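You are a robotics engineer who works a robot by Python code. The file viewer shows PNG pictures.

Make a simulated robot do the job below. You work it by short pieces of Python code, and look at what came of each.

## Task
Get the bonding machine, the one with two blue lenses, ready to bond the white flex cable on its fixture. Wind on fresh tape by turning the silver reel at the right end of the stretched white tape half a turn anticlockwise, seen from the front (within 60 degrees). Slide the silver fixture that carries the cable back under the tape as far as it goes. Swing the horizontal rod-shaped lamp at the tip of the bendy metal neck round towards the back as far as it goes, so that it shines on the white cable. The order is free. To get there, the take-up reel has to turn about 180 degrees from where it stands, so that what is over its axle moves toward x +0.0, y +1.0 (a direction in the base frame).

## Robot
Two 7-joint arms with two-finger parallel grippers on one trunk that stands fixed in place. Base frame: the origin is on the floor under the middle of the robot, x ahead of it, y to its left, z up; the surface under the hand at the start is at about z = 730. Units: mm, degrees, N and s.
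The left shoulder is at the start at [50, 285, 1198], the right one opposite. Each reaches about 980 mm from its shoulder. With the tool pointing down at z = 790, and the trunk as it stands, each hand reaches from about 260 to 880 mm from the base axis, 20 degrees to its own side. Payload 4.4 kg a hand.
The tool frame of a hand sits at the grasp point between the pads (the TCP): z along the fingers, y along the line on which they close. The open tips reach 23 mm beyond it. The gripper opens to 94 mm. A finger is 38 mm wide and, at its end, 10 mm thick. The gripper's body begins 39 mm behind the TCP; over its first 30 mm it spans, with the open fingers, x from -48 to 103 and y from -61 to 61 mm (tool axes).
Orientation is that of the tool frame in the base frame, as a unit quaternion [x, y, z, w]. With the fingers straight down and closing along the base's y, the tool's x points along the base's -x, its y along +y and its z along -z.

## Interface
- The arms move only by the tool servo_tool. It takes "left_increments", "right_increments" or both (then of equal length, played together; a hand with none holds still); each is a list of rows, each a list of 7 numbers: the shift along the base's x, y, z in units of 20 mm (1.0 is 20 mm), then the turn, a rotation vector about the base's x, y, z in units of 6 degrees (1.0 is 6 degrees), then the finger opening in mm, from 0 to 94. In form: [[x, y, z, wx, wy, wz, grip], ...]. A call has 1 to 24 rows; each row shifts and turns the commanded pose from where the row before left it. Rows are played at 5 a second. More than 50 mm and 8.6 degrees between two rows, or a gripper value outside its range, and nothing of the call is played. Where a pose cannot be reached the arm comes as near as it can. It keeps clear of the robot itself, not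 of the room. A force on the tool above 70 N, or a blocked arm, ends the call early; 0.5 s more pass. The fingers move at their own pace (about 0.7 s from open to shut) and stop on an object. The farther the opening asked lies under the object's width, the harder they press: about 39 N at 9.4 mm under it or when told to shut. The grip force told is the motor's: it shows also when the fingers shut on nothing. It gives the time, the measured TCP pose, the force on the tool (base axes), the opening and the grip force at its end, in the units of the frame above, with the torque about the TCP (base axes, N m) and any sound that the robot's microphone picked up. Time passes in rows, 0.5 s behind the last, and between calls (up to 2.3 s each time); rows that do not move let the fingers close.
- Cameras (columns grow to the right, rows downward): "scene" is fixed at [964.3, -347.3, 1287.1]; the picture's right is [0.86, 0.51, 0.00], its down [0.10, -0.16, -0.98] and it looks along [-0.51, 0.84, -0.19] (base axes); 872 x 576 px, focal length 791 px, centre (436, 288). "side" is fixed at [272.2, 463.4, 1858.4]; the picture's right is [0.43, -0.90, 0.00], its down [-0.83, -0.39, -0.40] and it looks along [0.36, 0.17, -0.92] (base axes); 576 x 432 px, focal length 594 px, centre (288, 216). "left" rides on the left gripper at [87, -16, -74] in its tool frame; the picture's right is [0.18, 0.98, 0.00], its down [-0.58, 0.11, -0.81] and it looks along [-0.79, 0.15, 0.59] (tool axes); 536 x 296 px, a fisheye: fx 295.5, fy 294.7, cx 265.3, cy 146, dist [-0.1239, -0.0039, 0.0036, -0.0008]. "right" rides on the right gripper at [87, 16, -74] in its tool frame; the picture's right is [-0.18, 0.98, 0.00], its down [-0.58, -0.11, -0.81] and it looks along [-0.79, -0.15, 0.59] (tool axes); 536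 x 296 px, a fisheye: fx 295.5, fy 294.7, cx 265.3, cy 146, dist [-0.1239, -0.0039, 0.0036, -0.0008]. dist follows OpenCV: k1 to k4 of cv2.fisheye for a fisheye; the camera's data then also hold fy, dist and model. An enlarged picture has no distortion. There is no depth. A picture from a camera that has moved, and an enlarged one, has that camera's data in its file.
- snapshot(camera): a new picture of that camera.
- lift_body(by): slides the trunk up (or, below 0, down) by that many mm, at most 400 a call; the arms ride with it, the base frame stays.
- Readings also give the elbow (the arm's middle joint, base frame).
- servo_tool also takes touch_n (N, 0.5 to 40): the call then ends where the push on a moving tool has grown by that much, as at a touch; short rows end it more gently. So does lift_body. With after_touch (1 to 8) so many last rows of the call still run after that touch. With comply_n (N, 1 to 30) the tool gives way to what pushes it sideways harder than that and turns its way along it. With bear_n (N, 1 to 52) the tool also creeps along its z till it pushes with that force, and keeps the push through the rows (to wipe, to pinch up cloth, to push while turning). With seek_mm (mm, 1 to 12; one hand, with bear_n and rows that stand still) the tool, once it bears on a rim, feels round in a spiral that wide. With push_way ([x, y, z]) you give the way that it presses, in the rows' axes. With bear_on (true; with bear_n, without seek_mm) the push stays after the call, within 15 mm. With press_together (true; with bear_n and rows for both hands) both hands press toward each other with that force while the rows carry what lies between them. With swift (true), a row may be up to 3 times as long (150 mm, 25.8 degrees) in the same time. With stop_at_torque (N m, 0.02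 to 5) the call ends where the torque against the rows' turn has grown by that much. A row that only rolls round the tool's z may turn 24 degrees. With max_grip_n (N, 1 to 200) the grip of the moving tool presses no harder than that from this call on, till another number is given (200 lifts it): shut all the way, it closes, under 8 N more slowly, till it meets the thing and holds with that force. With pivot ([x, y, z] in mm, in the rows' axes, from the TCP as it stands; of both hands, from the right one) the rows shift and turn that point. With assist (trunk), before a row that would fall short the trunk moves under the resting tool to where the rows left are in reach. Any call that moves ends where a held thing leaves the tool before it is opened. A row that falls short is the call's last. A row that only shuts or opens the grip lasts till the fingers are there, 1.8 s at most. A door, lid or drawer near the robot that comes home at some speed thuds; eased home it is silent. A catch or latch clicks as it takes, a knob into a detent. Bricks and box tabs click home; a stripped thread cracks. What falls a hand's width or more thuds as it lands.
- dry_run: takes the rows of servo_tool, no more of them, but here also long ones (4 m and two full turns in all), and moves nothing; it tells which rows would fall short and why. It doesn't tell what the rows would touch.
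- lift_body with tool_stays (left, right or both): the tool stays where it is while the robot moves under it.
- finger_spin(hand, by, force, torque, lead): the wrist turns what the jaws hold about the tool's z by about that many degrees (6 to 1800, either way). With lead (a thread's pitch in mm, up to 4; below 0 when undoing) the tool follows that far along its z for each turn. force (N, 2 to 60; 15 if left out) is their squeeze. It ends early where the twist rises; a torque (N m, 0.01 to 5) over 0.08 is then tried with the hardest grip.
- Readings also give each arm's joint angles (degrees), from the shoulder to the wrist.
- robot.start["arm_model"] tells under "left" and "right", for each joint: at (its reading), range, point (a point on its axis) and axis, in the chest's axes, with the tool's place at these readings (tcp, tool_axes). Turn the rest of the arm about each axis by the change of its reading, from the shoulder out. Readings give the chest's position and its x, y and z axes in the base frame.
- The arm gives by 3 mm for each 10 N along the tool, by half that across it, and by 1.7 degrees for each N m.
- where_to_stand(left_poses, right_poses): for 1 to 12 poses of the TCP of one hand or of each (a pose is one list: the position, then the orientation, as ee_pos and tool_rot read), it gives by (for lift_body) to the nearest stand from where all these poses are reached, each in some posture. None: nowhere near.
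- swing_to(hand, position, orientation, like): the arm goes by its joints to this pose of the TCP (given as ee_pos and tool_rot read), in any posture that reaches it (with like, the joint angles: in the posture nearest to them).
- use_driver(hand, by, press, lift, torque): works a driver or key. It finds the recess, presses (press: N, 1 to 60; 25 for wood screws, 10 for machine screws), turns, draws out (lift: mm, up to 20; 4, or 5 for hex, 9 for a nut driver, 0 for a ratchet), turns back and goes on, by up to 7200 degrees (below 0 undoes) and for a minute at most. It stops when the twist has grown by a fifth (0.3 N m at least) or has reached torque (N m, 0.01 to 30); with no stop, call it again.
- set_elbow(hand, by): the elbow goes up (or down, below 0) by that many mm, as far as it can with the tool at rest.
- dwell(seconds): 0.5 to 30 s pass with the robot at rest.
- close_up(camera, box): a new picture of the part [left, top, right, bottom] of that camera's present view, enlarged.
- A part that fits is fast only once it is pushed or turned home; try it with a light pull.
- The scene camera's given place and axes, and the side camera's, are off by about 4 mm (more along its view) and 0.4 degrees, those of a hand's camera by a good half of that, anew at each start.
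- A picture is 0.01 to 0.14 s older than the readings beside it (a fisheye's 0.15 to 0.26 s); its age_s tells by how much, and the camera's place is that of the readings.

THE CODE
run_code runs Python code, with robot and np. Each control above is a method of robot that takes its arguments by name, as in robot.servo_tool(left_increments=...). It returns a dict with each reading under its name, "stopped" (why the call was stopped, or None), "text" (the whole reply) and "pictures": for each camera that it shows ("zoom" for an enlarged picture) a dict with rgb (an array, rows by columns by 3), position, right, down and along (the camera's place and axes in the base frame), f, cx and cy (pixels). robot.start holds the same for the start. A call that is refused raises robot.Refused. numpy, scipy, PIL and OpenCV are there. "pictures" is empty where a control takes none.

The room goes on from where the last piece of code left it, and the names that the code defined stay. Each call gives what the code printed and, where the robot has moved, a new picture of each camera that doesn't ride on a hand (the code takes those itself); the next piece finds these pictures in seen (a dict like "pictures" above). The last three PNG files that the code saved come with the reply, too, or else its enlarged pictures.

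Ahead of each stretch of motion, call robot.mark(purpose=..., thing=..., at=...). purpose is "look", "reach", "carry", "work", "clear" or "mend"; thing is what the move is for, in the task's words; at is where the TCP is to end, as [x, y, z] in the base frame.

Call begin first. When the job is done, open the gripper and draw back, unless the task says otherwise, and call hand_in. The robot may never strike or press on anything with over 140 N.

Request:
begin()

```text
The code runs in /workdir/runs/start0.
time: 0.0
left_ee_pos: [424.1, 528.4, 1152.2]
left_tool_rot: [0.0, 1.0, 0.0, -0.001]
left_contact_force: [0.1, -0.8, -0.2]
left_torque: [-0.03, 0.01, 0.01]
left_opening: 93.7
left_grip_force: 0.1
left_joint angles: [3.9, 98.8, 8.0, 117.1, 103.3, -96.5, 28.2]
left_elbow: [64.4, 698.2, 1265.5]
right_ee_pos: [546.8, 13.3, 1114.5]
right_tool_rot: [0.0, 1.0, 0.0, 0.001]
right_contact_force: [-0.7, 0.3, 0.8]
right_torque: [-0.04, 0.0, 0.0]
right_opening: 93.7
right_grip_force: 0.0
right_joint angles: [85.2, 13.3, -73.3, 94.8, -93.5, 105.9, -99.7]
right_elbow: [461.4, -365.0, 1168.2]
trunk travel left (down, up): [-277.0, 286.0]
chest position: [-0.0, 0.9, 1197.8]
chest axes: [[1.0, 0.0, 0.0], [0.0, 1.0, 0.0], [0.0, 0.0, 1.0]]
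at 0 s; pictures: scene, side
```

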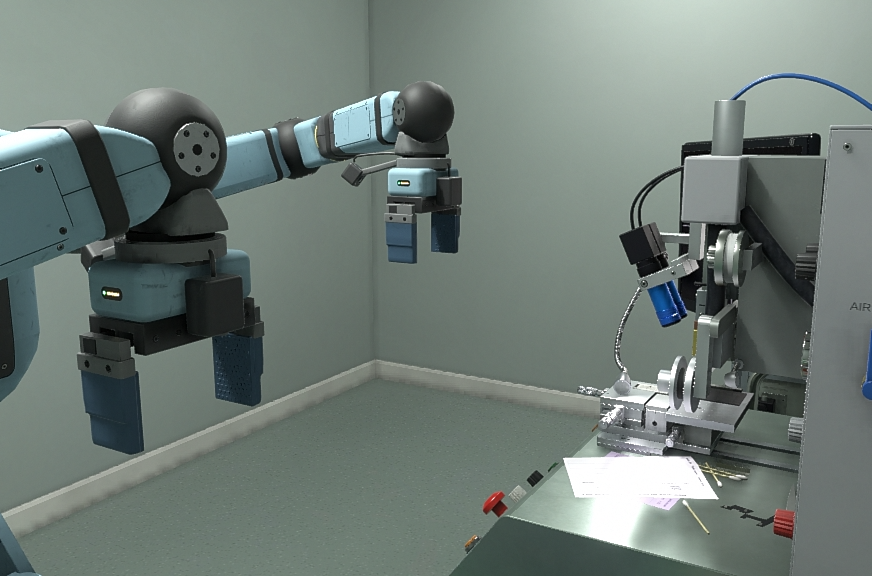

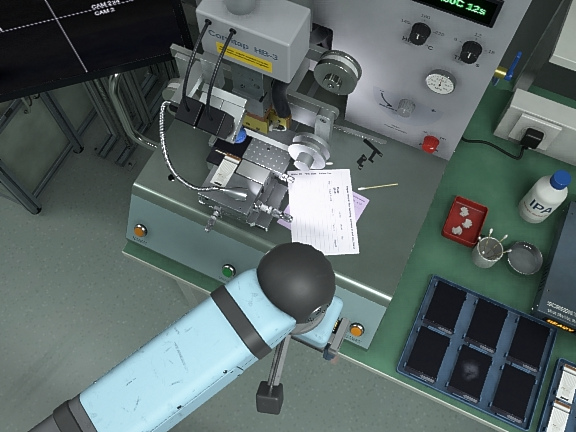

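```python
from PIL import Image
import json
print({k:(v if k not in('pictures','text') else None) for k,v in robot.start.items()})
def save(p,name,scale=1):
    im=Image.fromarray(p['rgb'])
    if scale!=1: im=im.resize((int(im.width*scale),int(im.height*scale)),Image.LANCZOS)
    im.save(name)
def cu(cam,box,name):
    r=robot.close_up(camera=cam,box=box)
    p=r['pictures']['zoom']; save(p,name)
    print(name,p['rgb'].shape,{k:v for k,v in p.items() if k!='rgb'})
    return p
z1=cu('scene',[560,200,800,480],'a.png')
z2=cu('side',[140,80,360,245],'b.png')
z3=cu('scene',[570,340,770,470],'c.png')
```

```text
{'stopped': None, 'text': None, 'time': 0.0, 'left_ee_pos': [424.1, 528.4, 1152.2], 'left_tool_rot': [0.0, 1.0, 0.0, -0.001], 'left_contact_force': [0.1, -0.8, -0.2], 'left_torque': [-0.03, 0.01, 0.01], 'left_opening': 93.7, 'left_grip_force': 0.1, 'left_joint angles': [3.9, 98.8, 8.0, 117.1, 103.3, -96.5, 28.2], 'left_elbow': [64.4, 698.2, 1265.5], 'right_ee_pos': [546.8, 13.3, 1114.5], 'right_tool_rot': [0.0, 1.0, 0.0, 0.001], 'right_contact_force': [-0.7, 0.3, 0.8], 'right_torque': [-0.04, 0.0, 0.0], 'right_opening': 93.7, 'right_grip_force': 0.0, 'right_joint angles': [85.2, 13.3, -73.3, 94.8, -93.5, 105.9, -99.7], 'right_elbow': [461.4, -365.0, 1168.2], 'trunk travel left (down, up)': [-277.0, 286.0], 'chest position': [-0.0, 0.9, 1197.8], 'chest axes': [[1.0, 0.0, 0.0], [0.0, 1.0, 0.0], [0.0, 0.0, 1.0]], 'pictures': None, 'arm_model': {'left': {'at': [3.85, 98.77, 8.05, 117.09, 103.3, -96.48, 28.18], 'range': [[-66.0, 170.0], [-23.0, 147.0], [-147.0, 147.0], [2.0, 144.0], [-164.0, 164.0], [-115.0, 115.0], [-172.0, 172.0]], 'point': [[50.0, 209.4, 0.0], [50.0, 285.0, 0.0], [48.7, 409.5, 19.2], [65.3, 699.7, 68.0], [186.1, 657.0, 87.0], [424.4, 529.5, 117.7], [424.4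, 529.5, 62.7]], 'axis': [[0.0, -1.0, 0.0], [0.9977, 0.0, 0.0672], [0.0102, -0.9883, -0.1521], [0.2054, 0.151, -0.967], [-0.876, 0.469, -0.1128], [-0.472, -0.8816, -0.0001], [0.0, -0.0001, 1.0]], 'slides': [False, False, False, False, False, False, False], 'tcp': [424.4, 529.5, -44.3], 'tool_axes': [[-1.0, -0.0002, 0.0], [-0.0002, 1.0, 0.0001], [0.0, 0.0001, -1.0]]}, 'right': {'at': [85.2, 13.3, -73.28, 94.77, -93.51, 105.91, -99.71], 'range': [[-66.0, 170.0], [-23.0, 147.0], [-147.0, 147.0], [2.0, 144.0], [-164.0, 164.0], [-115.0, 115.0], [-172.0, 172.0]], 'point': [[50.0, -209.4, 0.0], [50.0, -285.0, 0.0], [172.2, -314.0, -10.3], [462.2, -363.0, -28.8], [502.6, -244.6, 5.1], [546.7, 13.2, 79.6], [546.7, 13.2, 24.6]], 'axis': [[0.0, -1.0, 0.0], [-0.0837, 0.0, -0.9965], [0.9698, -0.23, -0.0814], [0.0142, -0.28, 0.9599], [0.162, 0.9479, 0.2742], [-0.9857, 0.1685, 0.0], [0.0001, 0.0, -1.0]], 'slides': [False, False, False, False, False, False, False], 'tcp': [546.7, 13.2, -82.4], 'tool_axes': [[-1.0, -0.0001, -0.0001], [-0.0001, 1.0, 0.0], [0.0001, 0.0, -1.0]]}}}
a.png (576, 872, 3) {'position': array([ 964.3, -347.3, 1287.1]), 'right': array([0.8572, 0.5149, 0.    ]), 'down': array([ 0.0986, -0.1641, -0.9815]), 'along': array([-0.5054,  0.8414, -0.1915]), 'f': 1627.8, 'cx': -24.9, 'cy': 181.0, 'age_s': 0.043}
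b.png (432, 576, 3) {'position': array([ 272.2,  463.4, 1858.4]), 'right': array([ 0.4272, -0.9042,  0.    ]), 'down': array([-0.829 , -0.3917, -0.3992]), 'along': array([ 0.3609,  0.1705, -0.9169]), 'f': 1553.8, 'cx': 387.5, 'cy': 356.1, 'age_s': 0.06}
c.png (576, 872, 3) {'position': array([ 964.3, -347.3, 1287.1]), 'right': array([0.8572, 0.5149, 0.    ]), 'down': array([ 0.0986, -0.1641, -0.9815]), 'along': array([-0.5054,  0.8414, -0.1915]), 'f': 3450.0, 'cx': -584.2, 'cy': -222.1, 'age_s': 0.043}
at 0 s; pictures: a.png, b.png, c.png
```

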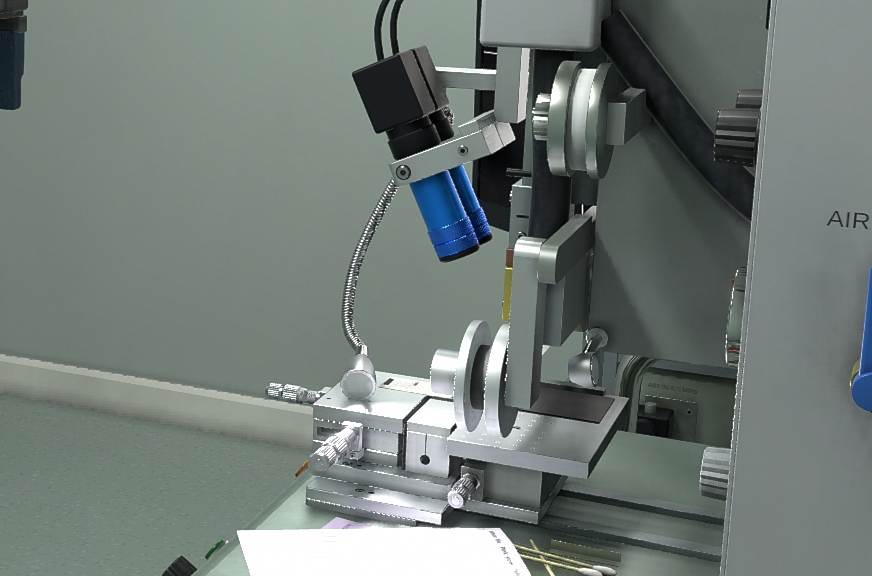

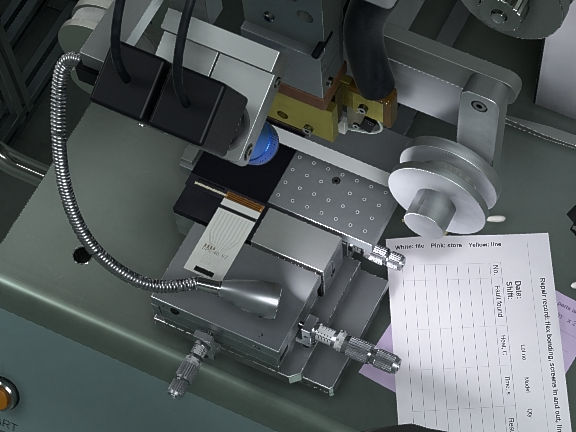

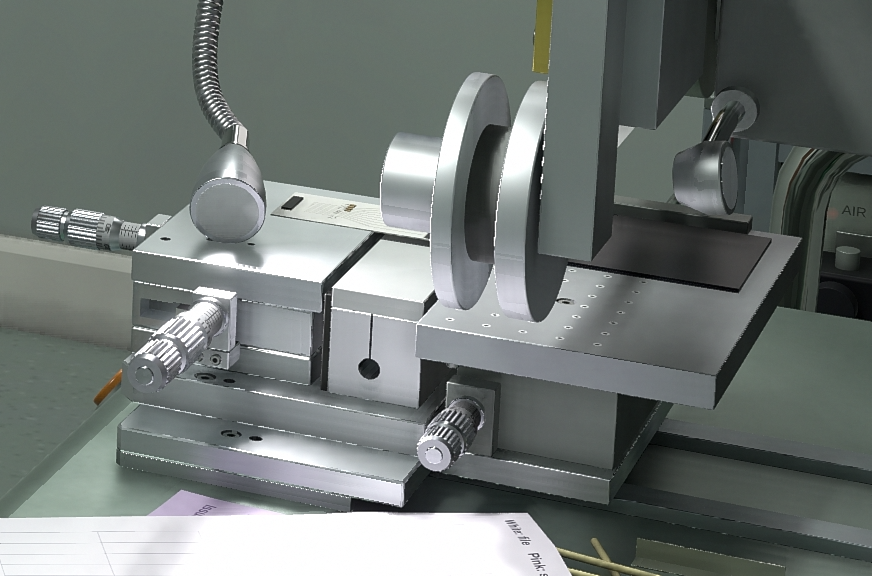

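```python
L0=robot.snapshot(camera='left')['pictures']['left']; save(L0,'a.png',2)
R0=robot.snapshot(camera='right')['pictures']['right']; save(R0,'b.png',2)
print({k:v for k,v in L0.items() if k!='rgb'})
print({k:v for k,v in R0.items() if k!='rgb'})
z4=cu('side',[185,140,305,230],'c.png')
```

```text
{'position': array([ 337.3,  512.9, 1225.2]), 'right': array([-1.846e-01,  9.828e-01, -8.000e-04]), 'down': array([0.5811, 0.1098, 0.8064]), 'along': array([ 0.7927,  0.1484, -0.5913]), 'f': 295.5, 'cx': 265.3, 'cy': 146.0, 'fy': 294.7, 'dist': array([-0.1239, -0.0039,  0.0036, -0.0008]), 'model': 'fisheye', 'age_s': 0.214}
{'position': array([ 458.9,   29.8, 1188.8]), 'right': array([1.829e-01, 9.831e-01, 4.000e-04]), 'down': array([ 0.5816, -0.1085,  0.8062]), 'along': array([ 0.7927, -0.1472, -0.5916]), 'f': 295.5, 'cx': 265.3, 'cy': 146.0, 'fy': 294.7, 'dist': array([-0.1239, -0.0039,  0.0036, -0.0008]), 'model': 'fisheye', 'age_s': 0.213}
c.png (432, 576, 3) {'position': array([ 272.2,  463.4, 1858.4]), 'right': array([ 0.4272, -0.9042,  0.    ]), 'down': array([-0.829 , -0.3917, -0.3992]), 'along': array([ 0.3609,  0.1705, -0.9169]), 'f': 2848.6, 'cx': 494.4, 'cy': 364.8, 'age_s': 0.06}
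at 0 s; pictures: a.png, b.png, c.png
```

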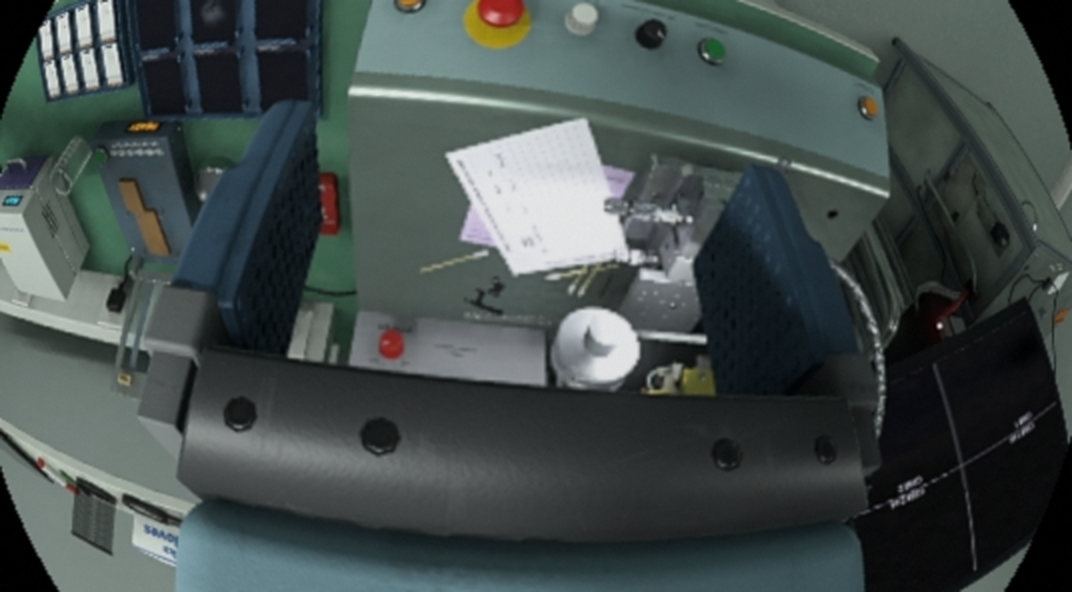

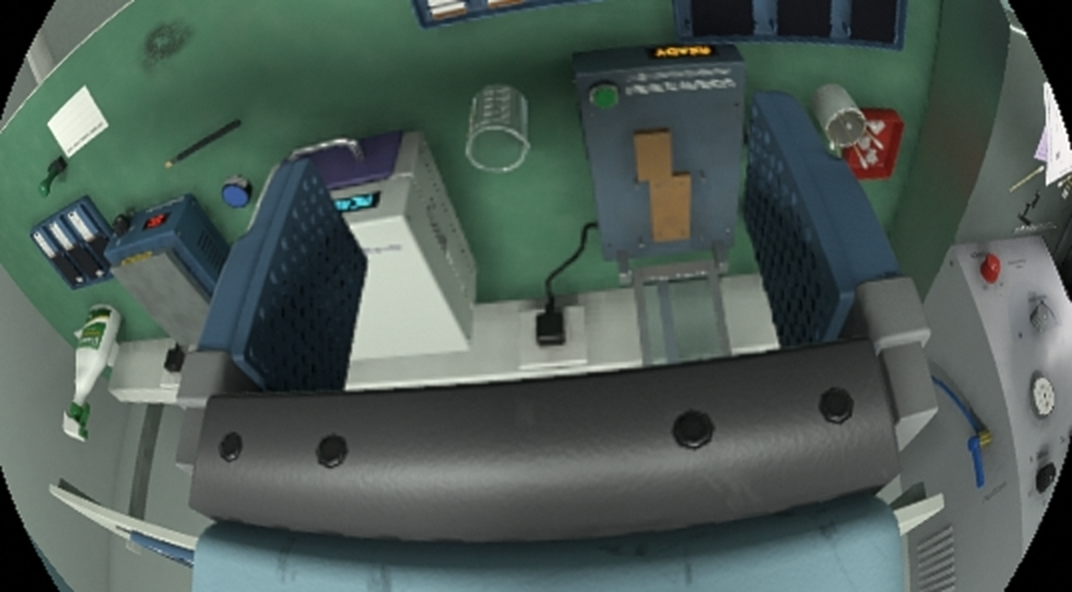

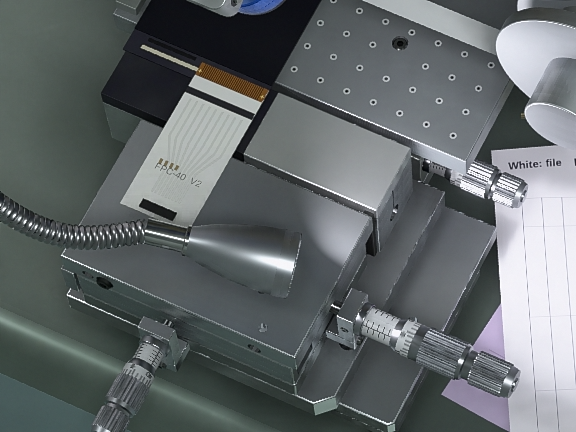

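```python
import cv2
from scipy.spatial.transform import Rotation as Rot
def ray(p,u,v):
    if p.get('model')=='fisheye':
        K=np.array([[p['f'],0,p['cx']],[0,p['fy'],p['cy']],[0,0,1]])
        x,y=cv2.fisheye.undistortPoints(np.array([[[u,v]]],float),K,np.array(p['dist'],float))[0,0]
    else:
        x=(u-p['cx'])/p['f']; y=(v-p['cy'])/p.get('fy',p['f'])
    d=np.array(p['along'])+x*np.array(p['right'])+y*np.array(p['down'])
    return np.array(p['position'],float),d/np.linalg.norm(d)
def proj(p,X):
    X=np.atleast_2d(np.array(X,float))-np.array(p['position'])
    c=np.stack([X@np.array(p['right']),X@np.array(p['down']),X@np.array(p['along'])],1)
    if p.get('model')=='fisheye':
        r=np.hypot(c[:,0],c[:,1]); th=np.arctan2(r,c[:,2]); k=p['dist']
        td=th*(1+k[0]*th**2+k[1]*th**4+k[2]*th**6+k[3]*th**8)
        return np.stack([p['cx']+p['f']*td*c[:,0]/r,p['cy']+p['fy']*td*c[:,1]/r],1)
    return np.stack([p['cx']+p['f']*c[:,0]/c[:,2],p['cy']+p.get('fy',p['f'])*c[:,1]/c[:,2]],1)
def tri(*obs):
    A=np.zeros((3,3));b=np.zeros(3);rs=[]
    for p,u,v in obs:
        o,d=ray(p,u,v);M=np.eye(3)-np.outer(d,d);A+=M;b+=M@o;rs.append((o,M))
    X=np.linalg.solve(A,b)
    return X.round(1),[round(float(np.linalg.norm(M@(X-o))),1) for o,M in rs]
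def onplane(p,u,v,axis,val):
    o,d=ray(p,u,v);return (o+d*(val-o[axis])/d[axis]).round(1)
s_reel=cu('side',[262,115,358,187],'a.png')
c_reel=cu('scene',[620,330,765,426],'b.png')
l_reel=cu('left',[250,100,400,205],'c.png')
```

```text
a.png (432, 576, 3) {'position': array([ 272.2,  463.4, 1858.4]), 'right': array([ 0.4272, -0.9042,  0.    ]), 'down': array([-0.829 , -0.3917, -0.3992]), 'along': array([ 0.3609,  0.1705, -0.9169]), 'f': 3560.7, 'cx': 156.0, 'cy': 606.0, 'age_s': 0.06}
b.png (576, 872, 3) {'position': array([ 964.3, -347.3, 1287.1]), 'right': array([0.8572, 0.5149, 0.    ]), 'down': array([ 0.0986, -0.1641, -0.9815]), 'along': array([-0.5054,  0.8414, -0.1915]), 'f': 4747.6, 'cx': -1103.0, 'cy': -252.0, 'age_s': 0.043}
c.png (536, 536, 3) {'position': array([ 337.3,  512.9, 1225.2]), 'right': array([-1.846e-01,  9.828e-01, -8.000e-04]), 'down': array([0.5811, 0.1098, 0.8064]), 'along': array([ 0.7927,  0.1484, -0.5913]), 'f': 939.8, 'cx': 49.3, 'cy': 243.6, 'age_s': 0.214}
at 0 s; pictures: a.png, b.png, c.png
```

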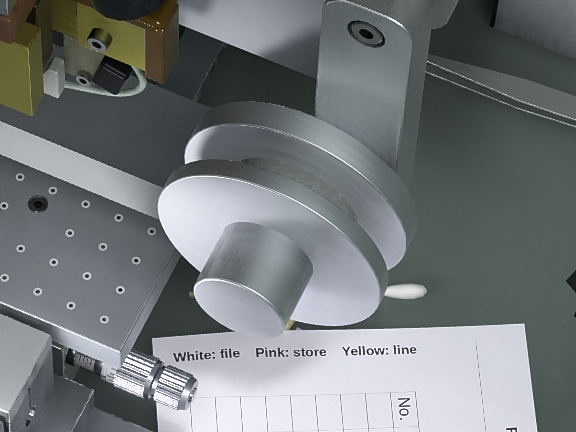

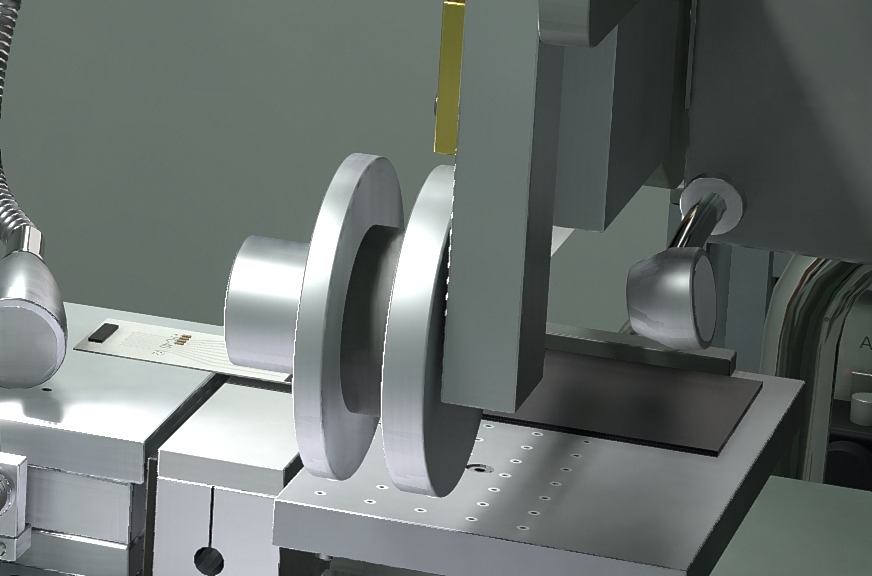

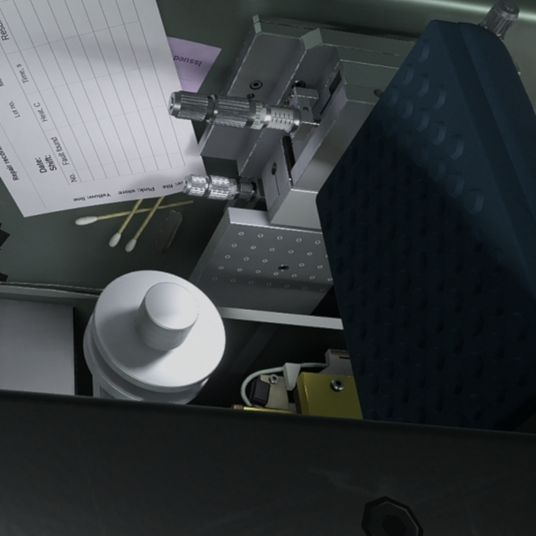

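```python
print('knob face',tri((s_reel,239,307),(l_reel,170,306),(c_reel,241,300)))
print('knob face s,l',tri((s_reel,239,307),(l_reel,170,306)))
print('knob face s,c',tri((s_reel,239,307),(c_reel,241,300)))
print('front flange center',tri((s_reel,270,250),(l_reel,160,330),(c_reel,329,316)))
print('screw',tri((s_reel,38,204),(l_reel,283,268),(c_reel,479,469)))
print('mic1 end',tri((z4,513,381),(l_reel,172,105),(z3,143,375)))
print('mic2 end',tri((z4,523,195),(l_reel,186,184),(z3,433,455)))
s_lamp=cu('side',[180,160,276,232],'a.png')
c_lamp=cu('scene',[565,345,710,441],'b.png')
s_all=cu('side',[130,20,370,200],'c.png')
```

```text
knob face (array([709.7, 643.6, 976.4]), [2.7, 0.9, 3.0])
knob face s,l (array([713. , 644.9, 974.9]), [0.8, 0.8])
knob face s,c (array([709.4, 644.3, 975.7]), [2.8, 2.8])
front flange center (array([729.2, 643.4, 977.2]), [2.7, 1.8, 4.3])
screw (array([744.3, 725.1, 919.5]), [2.4, 0.9, 2.8])
mic1 end (array([641.6, 629.5, 906.7]), [2.8, 1.4, 3.9])
mic2 end (array([721.6, 663.1, 885.4]), [2.5, 0.8, 3.1])
a.png (432, 576, 3) {'position': array([ 272.2,  463.4, 1858.4]), 'right': array([ 0.4272, -0.9042,  0.    ]), 'down': array([-0.829 , -0.3917, -0.3992]), 'along': array([ 0.3609,  0.1705, -0.9169]), 'f': 3560.7, 'cx': 648.0, 'cy': 336.0, 'age_s': 0.06}
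b.png (576, 872, 3) {'position': array([ 964.3, -347.3, 1287.1]), 'right': array([0.8572, 0.5149, 0.    ]), 'down': array([ 0.0986, -0.1641, -0.9815]), 'along': array([-0.5054,  0.8414, -0.1915]), 'f': 4747.6, 'cx': -773.0, 'cy': -342.0, 'age_s': 0.043}
c.png (432, 576, 3) {'position': array([ 272.2,  463.4, 1858.4]), 'right': array([ 0.4272, -0.9042,  0.    ]), 'down': array([-0.829 , -0.3917, -0.3992]), 'along': array([ 0.3609,  0.1705, -0.9169]), 'f': 1424.3, 'cx': 379.2, 'cy': 470.4, 'age_s': 0.06}
at 0 s; pictures: a.png, b.png, c.png
```

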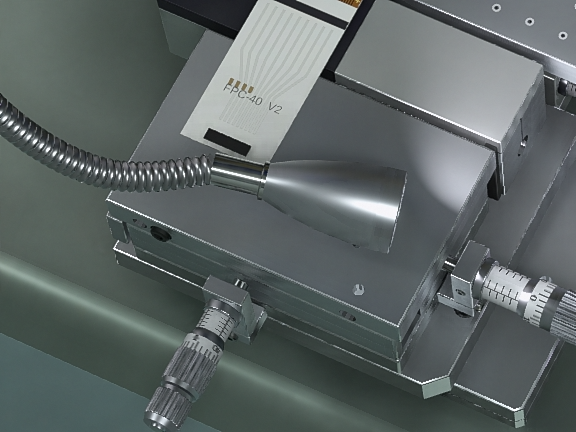

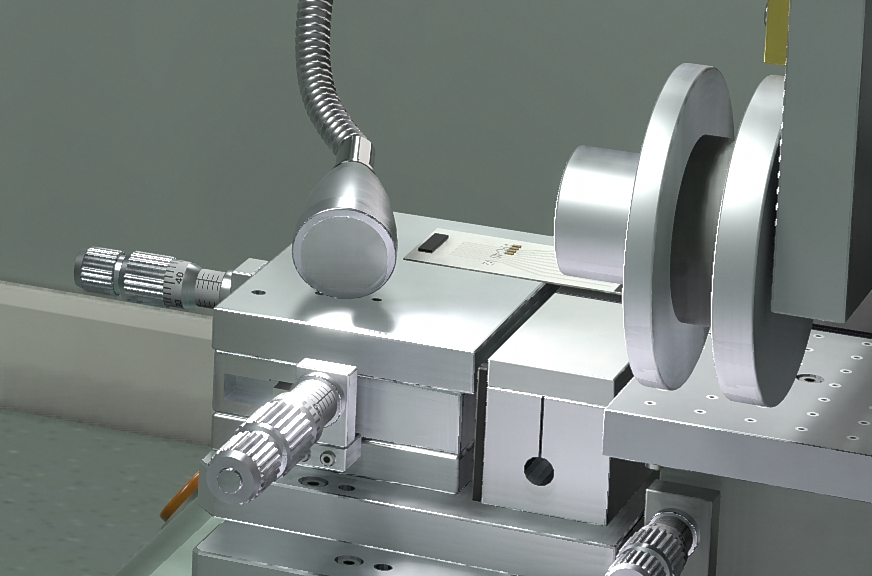

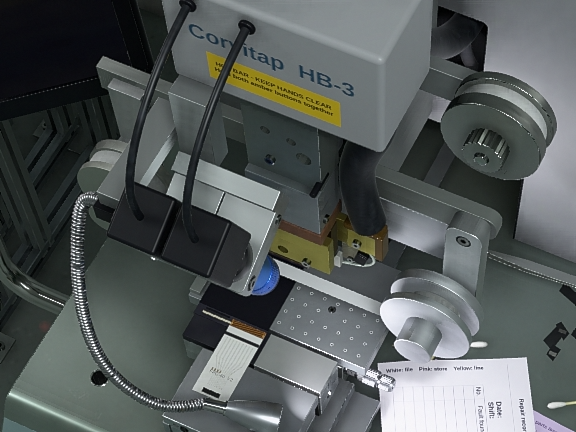

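```python
print('lamp face',tri((s_lamp,399,210),(c_lamp,343,254)))
print('lamp collar/cone',tri((s_lamp,265,181),(c_lamp,354,172)))
print('lamp collar start',tri((s_lamp,214,169),(c_lamp,357,149)))
print('fixture top front right',tri((s_lamp,400,327),(c_lamp,214,309)))
print('fixture top back right',tri((s_lamp,494,153),(c_lamp,474,351)))
print('front mic end',tri((s_lamp,157,422),(c_lamp,80,271)))
print('cable chip',tri((s_lamp,227,143),(c_lamp,433,241)))
print('hole',tri((s_lamp,359,290),(c_lamp,259,292)))
print('block corner',tri((s_lamp,500,142),(c_lamp,489,359)))
print('base corner',tri((s_lamp,520,417),(z3,120,420)))
c_neck=cu('scene',[590,215,735,311],'a.png')
s_neck=cu('side',[145,75,265,165],'b.png')
c_neck2=cu('scene',[580,270,780,402],'c.png')
```

```text
lamp face (array([638.3, 715.4, 933.7]), [3.1, 3.1])
lamp collar/cone (array([627.7, 752.4, 942.1]), [2.1, 2.1])
lamp collar start (array([624. , 766.7, 943.7]), [2.4, 2.4])
fixture top front right (array([611.3, 702.5, 918.9]), [2.8, 2.8])
fixture top back right (array([673.3, 702.9, 919.4]), [2.3, 2.3])
front mic end (array([558.9, 755.4, 904.7]), [3.8, 3.8])
cable chip (array([641.8, 774.8, 920.8]), [2.5, 2.5])
hole (array([616.7, 718.4, 919.4]), [2.6, 2.6])
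block corner (array([677.3, 703. , 918.3]), [2.7, 2.7])
base corner (array([619. , 669.5, 872.4]), [1.1, 1.1])
a.png (576, 872, 3) {'position': array([ 964.3, -347.3, 1287.1]), 'right': array([0.8572, 0.5149, 0.    ]), 'down': array([ 0.0986, -0.1641, -0.9815]), 'along': array([-0.5054,  0.8414, -0.1915]), 'f': 4747.6, 'cx': -923.0, 'cy': 438.0, 'age_s': 0.043}
b.png (432, 576, 3) {'position': array([ 272.2,  463.4, 1858.4]), 'right': array([ 0.4272, -0.9042,  0.    ]), 'down': array([-0.829 , -0.3917, -0.3992]), 'along': array([ 0.3609,  0.1705, -0.9169]), 'f': 2848.6, 'cx': 686.4, 'cy': 676.8, 'age_s': 0.06}
c.png (576, 872, 3) {'position': array([ 964.3, -347.3, 1287.1]), 'right': array([0.8572, 0.5149, 0.    ]), 'down': array([ 0.0986, -0.1641, -0.9815]), 'along': array([-0.5054,  0.8414, -0.1915]), 'f': 3450.0, 'cx': -627.8, 'cy': 78.7, 'age_s': 0.043}
at 0 s; pictures: a.png, b.png, c.png
```

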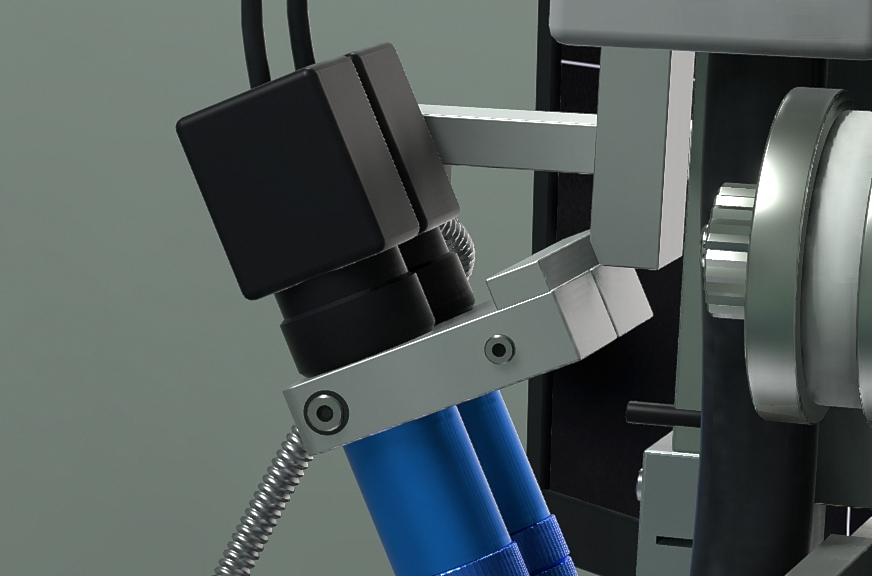

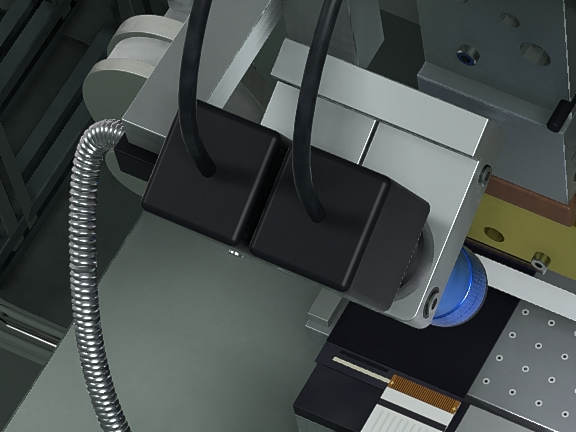

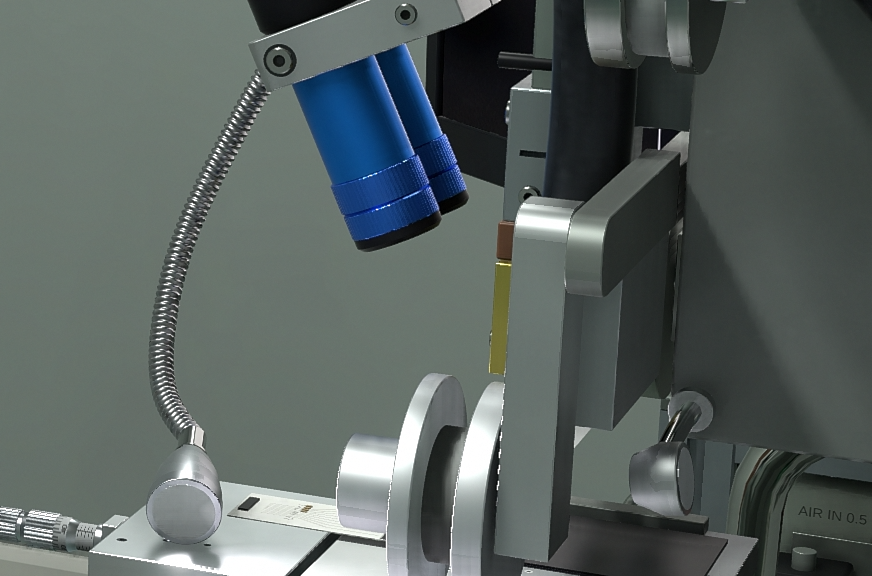

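```python
def topix(pf,pt,u,v):
    o,d=ray(pf,u,v); return proj(pt,o+d*1000)[0]
# neck in side (z2), in scene (c_neck2)
ns=np.array([(80,60),(68,61),(62,72),(59,100),(58,140),(61,175),(70,210),(88,243),(112,268),(140,283),(170,287),(196,284)],float)
nc=np.array([(262,85),(235,130),(205,190),(182,250),(167,305),(162,350),(165,390),(178,420),(190,436)],float)
from scipy.interpolate import splprep,splev
tck,_=splprep(ns.T,s=0); NS=np.array(splev(np.linspace(0,1,400),tck)).T
def sgn(o1,d1,o2,d2):
    n=np.cross(d1,d2); n/=np.linalg.norm(n); return (o2-o1)@n
print('bias',sgn(*ray(s_lamp,227,143),*ray(c_lamp,433,241)))
bias=sgn(*ray(s_lamp,227,143),*ray(c_lamp,433,241))
for u,v in nc:
    e=np.array([sgn(*ray(z2,*s),*ray(c_neck2,u,v))-bias for s in NS])
    idx=np.where(np.diff(np.sign(e))!=0)[0]
    print((u,v),[tri((z2,*NS[i]),(c_neck2,u,v))[0] for i in idx], abs(e).min().round(1))
for u,v in [(450,228),(462,245),(466,265)]:
    e=np.array([sgn(*ray(z2,*s),*ray(c_neck,u,v))-bias for s in NS])
    idx=np.where(np.diff(np.sign(e))!=0)[0]
    print((u,v),[tri((z2,*NS[i]),(c_neck,u,v))[0] for i in idx], abs(e).min().round(1))
print('screw front',tri((s_neck,432,301),(c_neck,325,412)))
print('screw back',tri((s_neck,486,175),(c_neck,499,350)))
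print('cam top front right',tri((s_neck,350,291),(c_neck,178,123)))
print('lens end',tri((s_neck,450,287),(c_neck2,398,232)))
print('arm end',tri((s_neck,165,135),(c_neck,400,108)))
print('tape', tri((s_reel,150,195),(l_reel,225,314)))
print('plate front right top',tri((s_reel,121,353),(c_reel,274,500)))
print('plate back right top',onplane(c_reel,690,571,2,919),onplane(c_reel,803,380,2,919))
print('cable end',onplane(z4,232,80,2,920), 'cable start', onplane(z4,155,215,2,920))
print('fixture top front left',onplane(s_lamp,107,200,2,919),onplane(s_lamp,400,327,2,919))
print('hot bar',tri((s_reel,33,114),(c_reel,434,152)))
```

```text
bias -5.04697776545612
(np.float64(262.0), np.float64(85.0)) [array([ 619. ,  844.6, 1052.1])] 0.2
(np.float64(235.0), np.float64(130.0)) [array([ 611.1,  840.9, 1035.5])] 0.2
(np.float64(205.0), np.float64(190.0)) [array([ 603.5,  834.2, 1014.1])] 0.0
(np.float64(182.0), np.float64(250.0)) [array([599.2, 824.5, 993.5])] 0.2
(np.float64(167.0), np.float64(305.0)) [array([598.2, 812.9, 975.8])] 0.0
(np.float64(162.0), np.float64(350.0)) [array([600.6, 802.2, 962.2])] 0.1
(np.float64(165.0), np.float64(390.0)) [array([606.7, 788.4, 951.9]), array([612.4, 770.3, 957.3])] 0.0
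(np.float64(178.0), np.float64(420.0)) [array([611.6, 789. , 941.6]), array([615.3, 777.1, 945.3])] 0.0
(np.float64(190.0), np.float64(436.0)) [array([612.4, 801.1, 932.8]), array([622.2, 769.2, 942.7])] 0.0
(450, 228) [array([ 654.9,  839.6, 1112.4]), array([ 654.2,  842.3, 1112. ])] 0.0
(462, 245) [] 0.2
(466, 265) [array([ 657. ,  849.3, 1101.9])] 0.1
screw front (array([ 656.7,  733.7, 1083. ]), [3.0, 3.0])
screw back (array([ 695.7,  733.1, 1101.3]), [2.8, 2.8])
cam top front right (array([ 617.9,  734.2, 1147.8]), [2.4, 2.4])
lens end (array([ 692.7,  750.6, 1027.1]), [2.5, 2.5])
arm end (array([ 646.3,  812.2, 1143.7]), [0.2, 0.2])
tape (array([746. , 687.8, 954.3]), [1.3, 1.3])
plate front right top (array([709.3, 681.4, 918.6]), [2.4, 2.4])
plate back right top [796.8 678.1 919. ] [795.  825.3 919. ]
cable end [705.  776.9 920. ] cable start [642.6 776.4 920. ]
fixture top front left [613.6 799.8 919. ] [614.  703.9 919. ]
hot bar (array([731.4, 718.7, 993.9]), [2.8, 2.8])
at 0 s; pictures: none, as the robot has not moved
```

```python
g1=cu('scene',[310,70,520,280],'a.png')
g2=cu('scene',[0,170,400,470],'b.png')
g3=cu('side',[220,230,400,430],'c.png')
```

```text
a.png (576, 872, 3) {'position': array([ 964.3, -347.3, 1287.1]), 'right': array([0.8572, 0.5149, 0.    ]), 'down': array([ 0.0986, -0.1641, -0.9815]), 'along': array([-0.5054,  0.8414, -0.1915]), 'f': 2170.4, 'cx': 493.6, 'cy': 597.9, 'age_s': 0.043}
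b.png (576, 872, 3) {'position': array([ 964.3, -347.3, 1287.1]), 'right': array([0.8572, 0.5149, 0.    ]), 'down': array([ 0.0986, -0.1641, -0.9815]), 'along': array([-0.5054,  0.8414, -0.1915]), 'f': 1519.2, 'cx': 837.1, 'cy': 226.6, 'age_s': 0.043}
c.png (432, 576, 3) {'position': array([ 272.2,  463.4, 1858.4]), 'right': array([ 0.4272, -0.9042,  0.    ]), 'down': array([-0.829 , -0.3917, -0.3992]), 'along': array([ 0.3609,  0.1705, -0.9169]), 'f': 1281.9, 'cx': 240.5, 'cy': -30.2, 'age_s': 0.06}
at 0 s; pictures: a.png, b.png, c.png
```

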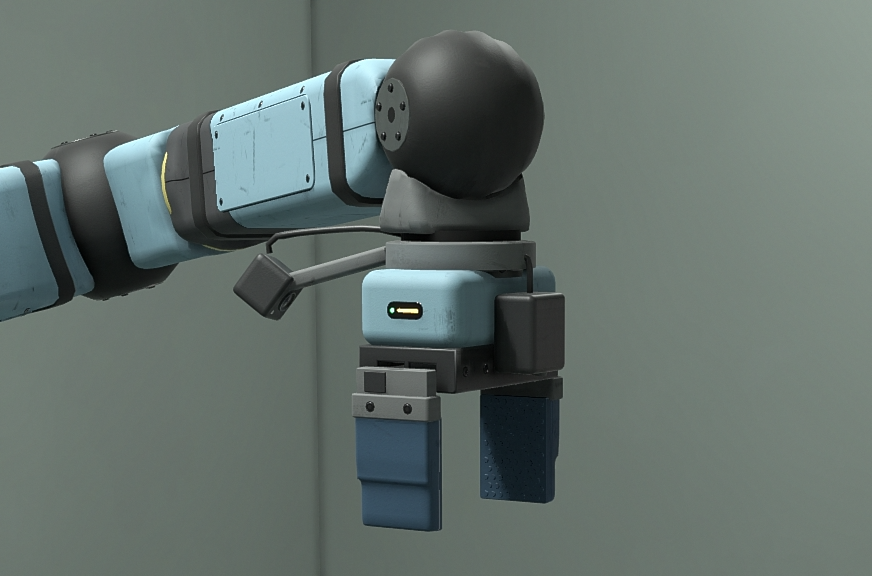

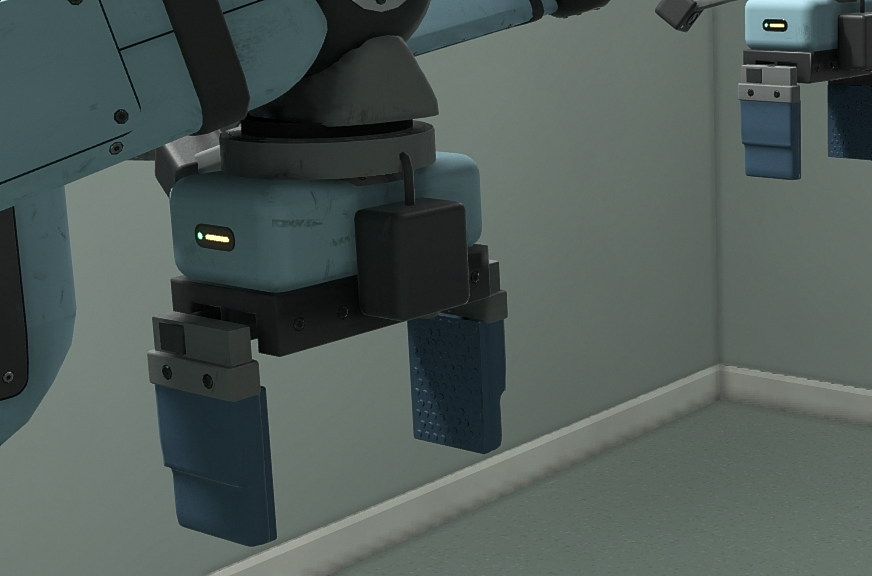

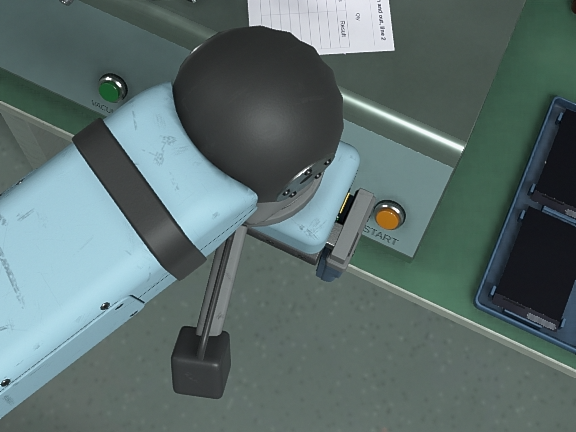

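```python
S0=robot.start['pictures']['side']; C0=robot.start['pictures']['scene']
print('paper', tri((S0,359,254),(C0,575,497),(L0,447/2,155/2)), tri((S0,350,169),(C0,718,499),(L0,514/2,274/2)))
print('estop',tri((C0,492,500),(L0,500/2,8/2)),'green',tri((S0,228,271),(L0,712/2,50/2),(C0,553,465)),'black knob',tri((C0,533,475),(L0,652/2,30/2)))
print('table front right corner',tri((S0,391,297),(C0,505,516),(L0,350/2,92/2)))
print('upper reel knob',tri((s_all,482,160),(c_neck,706,250)))
print('red knob',tri((S0,429,145),(C0,778,523),(L0,391/2,340/2)))
def boxpts(lo,hi,step=5):
    lo=np.array(lo,float);hi=np.array(hi,float)
    ax=[np.linspace(lo[i],hi[i],max(2,int(np.ceil(abs(hi[i]-lo[i])/step))+1)) for i in range(3)]
    G=np.stack(np.meshgrid(*ax,indexing='ij'),-1)
    m=np.zeros(G.shape[:3],bool);m[0]=m[-1]=True;m[:,0]=m[:,-1]=True;m[:,:,0]=m[:,:,-1]=True
    return G[m]
def cylpts(a,b,r,r2=None,step=4):
    a=np.array(a,float);b=np.array(b,float);r2=r if r2 is None else r2
    d=b-a;L=np.linalg.norm(d);d/=L;u=np.cross(d,[0.3,0.5,0.81]);u/=np.linalg.norm(u);v=np.cross(d,u);P=[]
    for t in np.linspace(0,1,max(2,int(L/step)+1)):
        rr=r+(r2-r)*t
        for q in ([rr] if 0<t<1 else np.linspace(0.5,rr,int(rr/step)+2)):
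            for an in np.linspace(0,2*np.pi,max(6,int(2*np.pi*q/step)),endpoint=False):
                P.append(a+d*L*t+q*(np.cos(an)*u+np.sin(an)*v))
    return np.array(P)
def gboxes(o):
    h=o/2;B={}
    for s,n in((1,'+'),(-1,'-')):
        def yy(a,b): return (min(s*a,s*b),max(s*a,s*b))
        y=yy(h,h+10);B['tip'+n]=((-19,y[0],0),(19,y[1],23))
        y=yy(h,h+13);B['fing'+n]=((-19,y[0],-27),(19,y[1],0))
        y=yy(h,h+15);B['carr'+n]=((-20,y[0],-50),(20,y[1],-27))
    B['rail']=((-23,-53,-58),(23,53,-39));B['body']=((-29,-53,-93),(29,53,-58))
    B['bbox']=((-48,-18,-81),(-28,18,-44));B['ring']=((-34,-34,-135),(34,34,-93))
    B['cam']=((80,-32,-96),(112,-3,-63));B['stalk']=((30,-22,-104),(85,0,-82))
    return B
def overlay(p,sets,name,scale=1):
    im=cv2.resize(p['rgb'].copy(),None,fx=scale,fy=scale,interpolation=cv2.INTER_CUBIC)
    for P,c in sets:
        for u,v in proj(p,P):
            if np.isfinite(u) and abs(u)<5000 and abs(v)<5000: cv2.circle(im,(int(round(u*scale)),int(round(v*scale))),1 if len(P)<200 else 0,c,-1)
    Image.fromarray(im).save(name)
R_=Rot.from_quat(robot.start['left_tool_rot']);P_=np.array(robot.start['left_ee_pos'])
GP=np.vstack([boxpts(*b,step=4) for b in gboxes(94).values()])
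overlay(g1,[(R_.apply(GP)+P_,(255,0,0))],'a.png')
overlay(g3,[(R_.apply(GP)+P_,(255,0,0))],'b.png')
```

```text
paper (array([652.4, 502.1, 858.4]), [1.0, 2.8, 1.9]) (array([801.7, 583.1, 858.7]), [2.5, 2.3, 0.3])
estop (array([529.8, 524. , 814. ]), [2.5, 2.5]) green (array([538.6, 711.5, 794.2]), [4.0, 2.1, 2.9]) black knob (array([531.3, 649.2, 800.5]), [1.0, 1.0])
table front right corner (array([600.6, 419.7, 855.5]), [4.5, 3.8, 0.7])
upper reel knob (array([ 762. ,  626.5, 1143.7]), [2.7, 2.7])
red knob (array([883.5, 463.8, 903.6]), [5.3, 4.1, 1.4])
at 0 s; pictures: a.png, b.png
```

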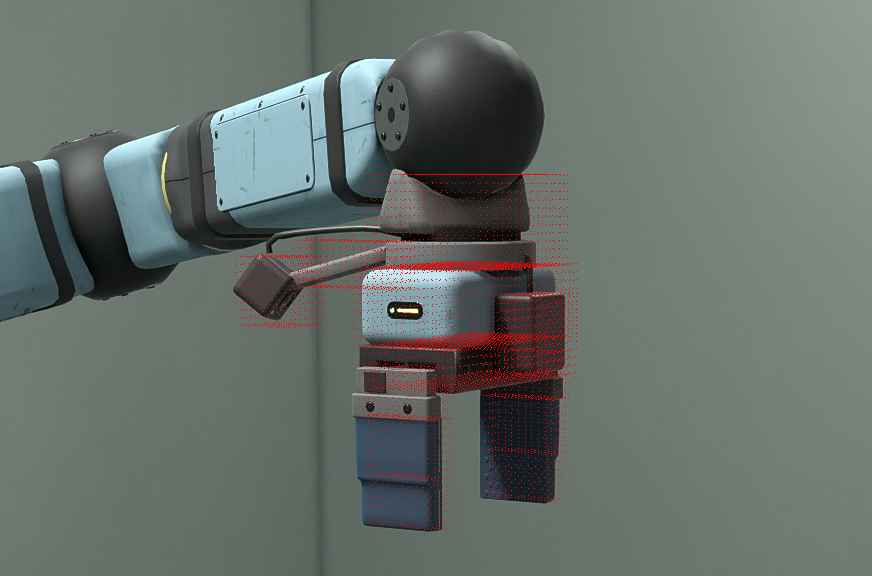

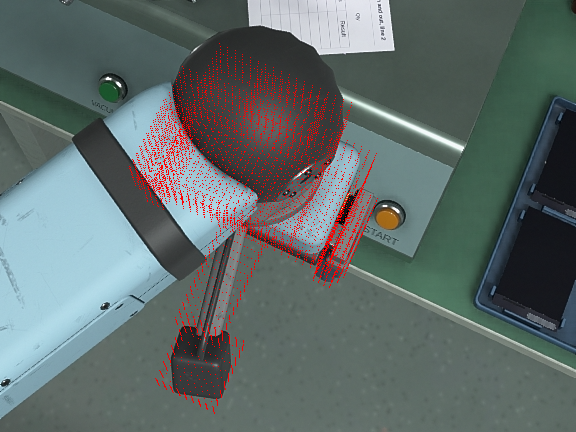

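```python
from scipy.optimize import least_squares
AM=robot.start['arm_model']['left']
def fk(q,chest=(0,0.9,1197.8)):
    R=Rot.identity();t=np.zeros(3);pts=[]
    for i in range(7):
        a=np.array(AM['axis'][i]);p=np.array(AM['point'][i])
        pts.append(R.apply(p)+t+chest)
        r=Rot.from_rotvec(a/np.linalg.norm(a)*np.radians(q[i]-AM['at'][i]))
        t=t+R.apply(p-r.apply(p));R=R*r
    return R.apply(AM['tcp'])+t+chest,R*Rot.from_matrix(np.array(AM['tool_axes']).T),np.array(pts)
def ikstep(q,P,R,chest=(0,0.9,1197.8)):
    q=np.array(q,float);rg=np.array(AM['range'])
    for _ in range(30):
        p,r,_p=fk(q,chest);e=np.r_[(P-p)/300,(R*r.inv()).as_rotvec()]
        if np.linalg.norm(e)<1e-4:break
        J=np.zeros((6,7))
        for i in range(7):
            q2=q.copy();q2[i]+=0.01;p2,r2,_p=fk(q2,chest);J[:,i]=np.r_[(p2-p)/300,(r2*r.inv()).as_rotvec()]/np.radians(0.01)
        q=np.clip(q+np.degrees(J.T@np.linalg.solve(J@J.T+1e-4*np.eye(6),e)),rg[:,0],rg[:,1])
    return q,np.linalg.norm(e)
def ori(yaw,pitch,roll):
    # roll 0: tool x (camera) to the right; + anticlockwise seen from behind the tool
    B=Rot.from_matrix(np.array([[0,-1,0],[0,0,-1],[1,0,0]]).T)
    return Rot.from_euler('z',yaw,degrees=True)*Rot.from_euler('y',pitch,degrees=True)*Rot.from_euler('x',-roll,degrees=True)*B
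PIV=np.array([626,767,943.])
def lamp_pts(phi):
    d=np.array([np.cos(np.radians(phi)),np.sin(np.radians(phi)),-0.18])
    return np.vstack([cylpts(PIV,PIV+d*15,5.5),cylpts(PIV+d*15,PIV+d*38,5.5,11.5),cylpts(PIV+d*38,PIV+d*54,11.5,12.5)])
neck=np.array([(656,842,1112),(640,848,1095),(621,844.6,1052),(613,841,1035),(605,834,1014),(601,824.5,993),(600,813,975),(602.6,802,961),(608.7,788,951),(617,777,945),PIV])
def env(phi,s):
    E={}
    E['neck']=np.vstack([cylpts(a,b,4.5) for a,b in zip(neck[:-1],neck[1:])])
    E['lamp']=lamp_pts(phi)
    o=np.array([s,0,0])
    E['fix']=np.vstack([boxpts((613,703,880),(711,800,919)),boxpts((711,681,908),(798,826,919)),boxpts((613,668,860),(780,810,882))])+o
    E['micR']=np.vstack([cylpts((643,629,906),(643,700,906),7),boxpts((635,688,895),(651,703,916)),cylpts((723,663,885),(723,700,885),7)])+o
    E['micF']=np.vstack([cylpts((560,755,905),(613,755,905),7),boxpts((600,745,893),(613,765,916))])+o
    E['lens']=np.vstack([cylpts((695,y,1026),(668,y,1088),15) for y in(751,790)]+[Rot.from_euler('y',-24,degrees=True).apply(boxpts((-10,0,-8),(65,76,8)))+(658,733,1083),Rot.from_euler('y',-24,degrees=True).apply(boxpts((0,0,-65),(36,76,0)))+(619,734,1148)])
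    E['knob']=cylpts((712,644,976),(730,644,976),15)
    E['reel']=np.vstack([cylpts((730,644,976),(760,644,976),37),boxpts((760,630,960),(780,660,1065))])
    E['tape']=boxpts((740,644,953),(752,860,955))
    E['head']=boxpts((732,690,990),(780,800,1150))
    E['table']=boxpts((595,420,850),(800,900,858),8)
    E['panel']=boxpts((510,420,790),(560,900,822),8)
    return E
def clear(P,R,o,E,skip=()):
    out={};B=gboxes(o)
    for n,X in E.items():
        if n in skip: continue
        T=R.inv().apply(X-P);best=(1e9,'')
        for k,(lo,hi) in B.items():
            q=np.maximum(np.array(lo)-T,T-np.array(hi));d=(np.linalg.norm(np.maximum(q,0),axis=1)+np.minimum(q.max(1),0)).min()
            if d<best[0]:best=(round(float(d),1),k)
        d=np.linalg.norm(T-[0,0,-162],axis=1).min()-43
        if d<best[0]:best=(round(float(d),1),'ball')
        out[n]=best
    return dict(sorted(out.items(),key=lambda kv:kv[1][0])[:5])
E0=env(-74.4,0)
overlay(z1,[(X,(255,0,0)) for n,X in E0.items() if n not in('table','panel','head')],'a.png')
overlay(z2,[(X,(255,0,0)) for n,X in E0.items() if n not in('table','panel','head')],'b.png',2)
def lamp_pose(phi,yaw,pitch,roll=0,rad=40,gap=11.5,zlow=925):
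    R=ori(yaw,pitch,roll);a=np.radians(phi)
    c=PIV+rad*np.array([np.cos(a),np.sin(a),0])+gap*np.array([np.sin(a),-np.cos(a),0])
    P=c-R.apply([-19,-10,23])
    low=min(R.apply([x,y,23])[2] for x in(-19,19) for y in(-10,10))
    P[2]=zlow-low
    return P,R
for pitch in (35,42,50):
  for phi,yaw in((-74,20),(-45,25),(-20,30),(0,35),(20,40)):
    P,R=lamp_pose(phi,yaw,pitch);print(pitch,phi,P.round(0),clear(P,R,0,env(phi,0)))
```

```text
35 -74 [609. 699. 946.] {'lamp': (0.8, 'tip-'), 'fix': (6.0, 'tip+'), 'micR': (11.5, 'tip+'), 'micF': (25.3, 'tip+'), 'neck': (39.0, 'tip-')}
35 -45 [632. 703. 946.] {'lamp': (1.9, 'tip-'), 'fix': (6.0, 'tip+'), 'micR': (9.0, 'tip+'), 'micF': (30.7, 'tip+'), 'neck': (40.1, 'tip-')}
35 -20 [648. 714. 946.] {'lamp': (1.6, 'tip-'), 'fix': (6.0, 'tip+'), 'micR': (16.4, 'tip+'), 'micF': (33.0, 'fing+'), 'neck': (36.9, 'tip-')}
35 0 [657. 726. 946.] {'lamp': (1.4, 'tip-'), 'fix': (6.0, 'tip+'), 'micR': (22.3, 'fing+'), 'neck': (31.5, 'fing+'), 'knob': (33.5, 'cam')}
35 20 [661. 740. 946.] {'lamp': (1.3, 'tip-'), 'fix': (6.0, 'tip+'), 'micR': (13.2, 'rail'), 'knob': (16.2, 'cam'), 'reel': (22.7, 'cam')}
42 -74 [610. 699. 948.] {'lamp': (-0.0, 'tip-'), 'fix': (6.0, 'tip+'), 'micR': (12.8, 'tip+'), 'micF': (25.8, 'tip+'), 'neck': (39.0, 'tip-')}
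42 -45 [633. 703. 948.] {'lamp': (1.5, 'tip-'), 'fix': (6.0, 'tip+'), 'micR': (9.0, 'tip+'), 'micF': (30.4, 'tip+'), 'neck': (40.1, 'tip-')}
42 -20 [649. 714. 948.] {'lamp': (1.4, 'tip-'), 'fix': (6.0, 'tip+'), 'micR': (16.0, 'tip+'), 'micF': (34.4, 'fing+'), 'neck': (36.9, 'tip-')}
42 0 [657. 726. 948.] {'lamp': (1.1, 'tip-'), 'fix': (6.0, 'tip+'), 'micR': (24.3, 'fing+'), 'lens': (25.6, 'rail'), 'reel': (30.2, 'cam')}
42 20 [662. 740. 948.] {'lamp': (1.0, 'tip-'), 'fix': (6.0, 'tip+'), 'lens': (14.4, 'rail'), 'knob': (14.8, 'cam'), 'reel': (16.0, 'cam')}
50 -74 [611. 700. 949.] {'lamp': (0.1, 'tip-'), 'fix': (6.0, 'tip+'), 'micR': (14.0, 'tip+'), 'micF': (26.4, 'tip+'), 'neck': (39.2, 'tip-')}
50 -45 [634. 704. 949.] {'lamp': (1.4, 'tip-'), 'fix': (6.0, 'tip+'), 'micR': (9.0, 'tip+'), 'micF': (29.8, 'tip+'), 'neck': (40.1, 'tip-')}
50 -20 [650. 715. 949.] {'lamp': (1.4, 'tip-'), 'fix': (6.0, 'tip+'), 'micR': (14.9, 'tip+'), 'lens': (28.7, 'rail'), 'micF': (35.0, 'tip+')}
50 0 [659. 727. 949.] {'lamp': (1.1, 'tip-'), 'fix': (6.0, 'tip+'), 'lens': (16.1, 'rail'), 'reel': (22.1, 'cam'), 'micR': (26.5, 'tip+')}
50 20 [663. 741. 949.] {'lamp': (0.7, 'tip-'), 'fix': (6.0, 'tip+'), 'lens': (6.5, 'rail'), 'reel': (9.3, 'cam'), 'knob': (13.6, 'cam')}
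at 0 s; pictures: a.png, b.png
```

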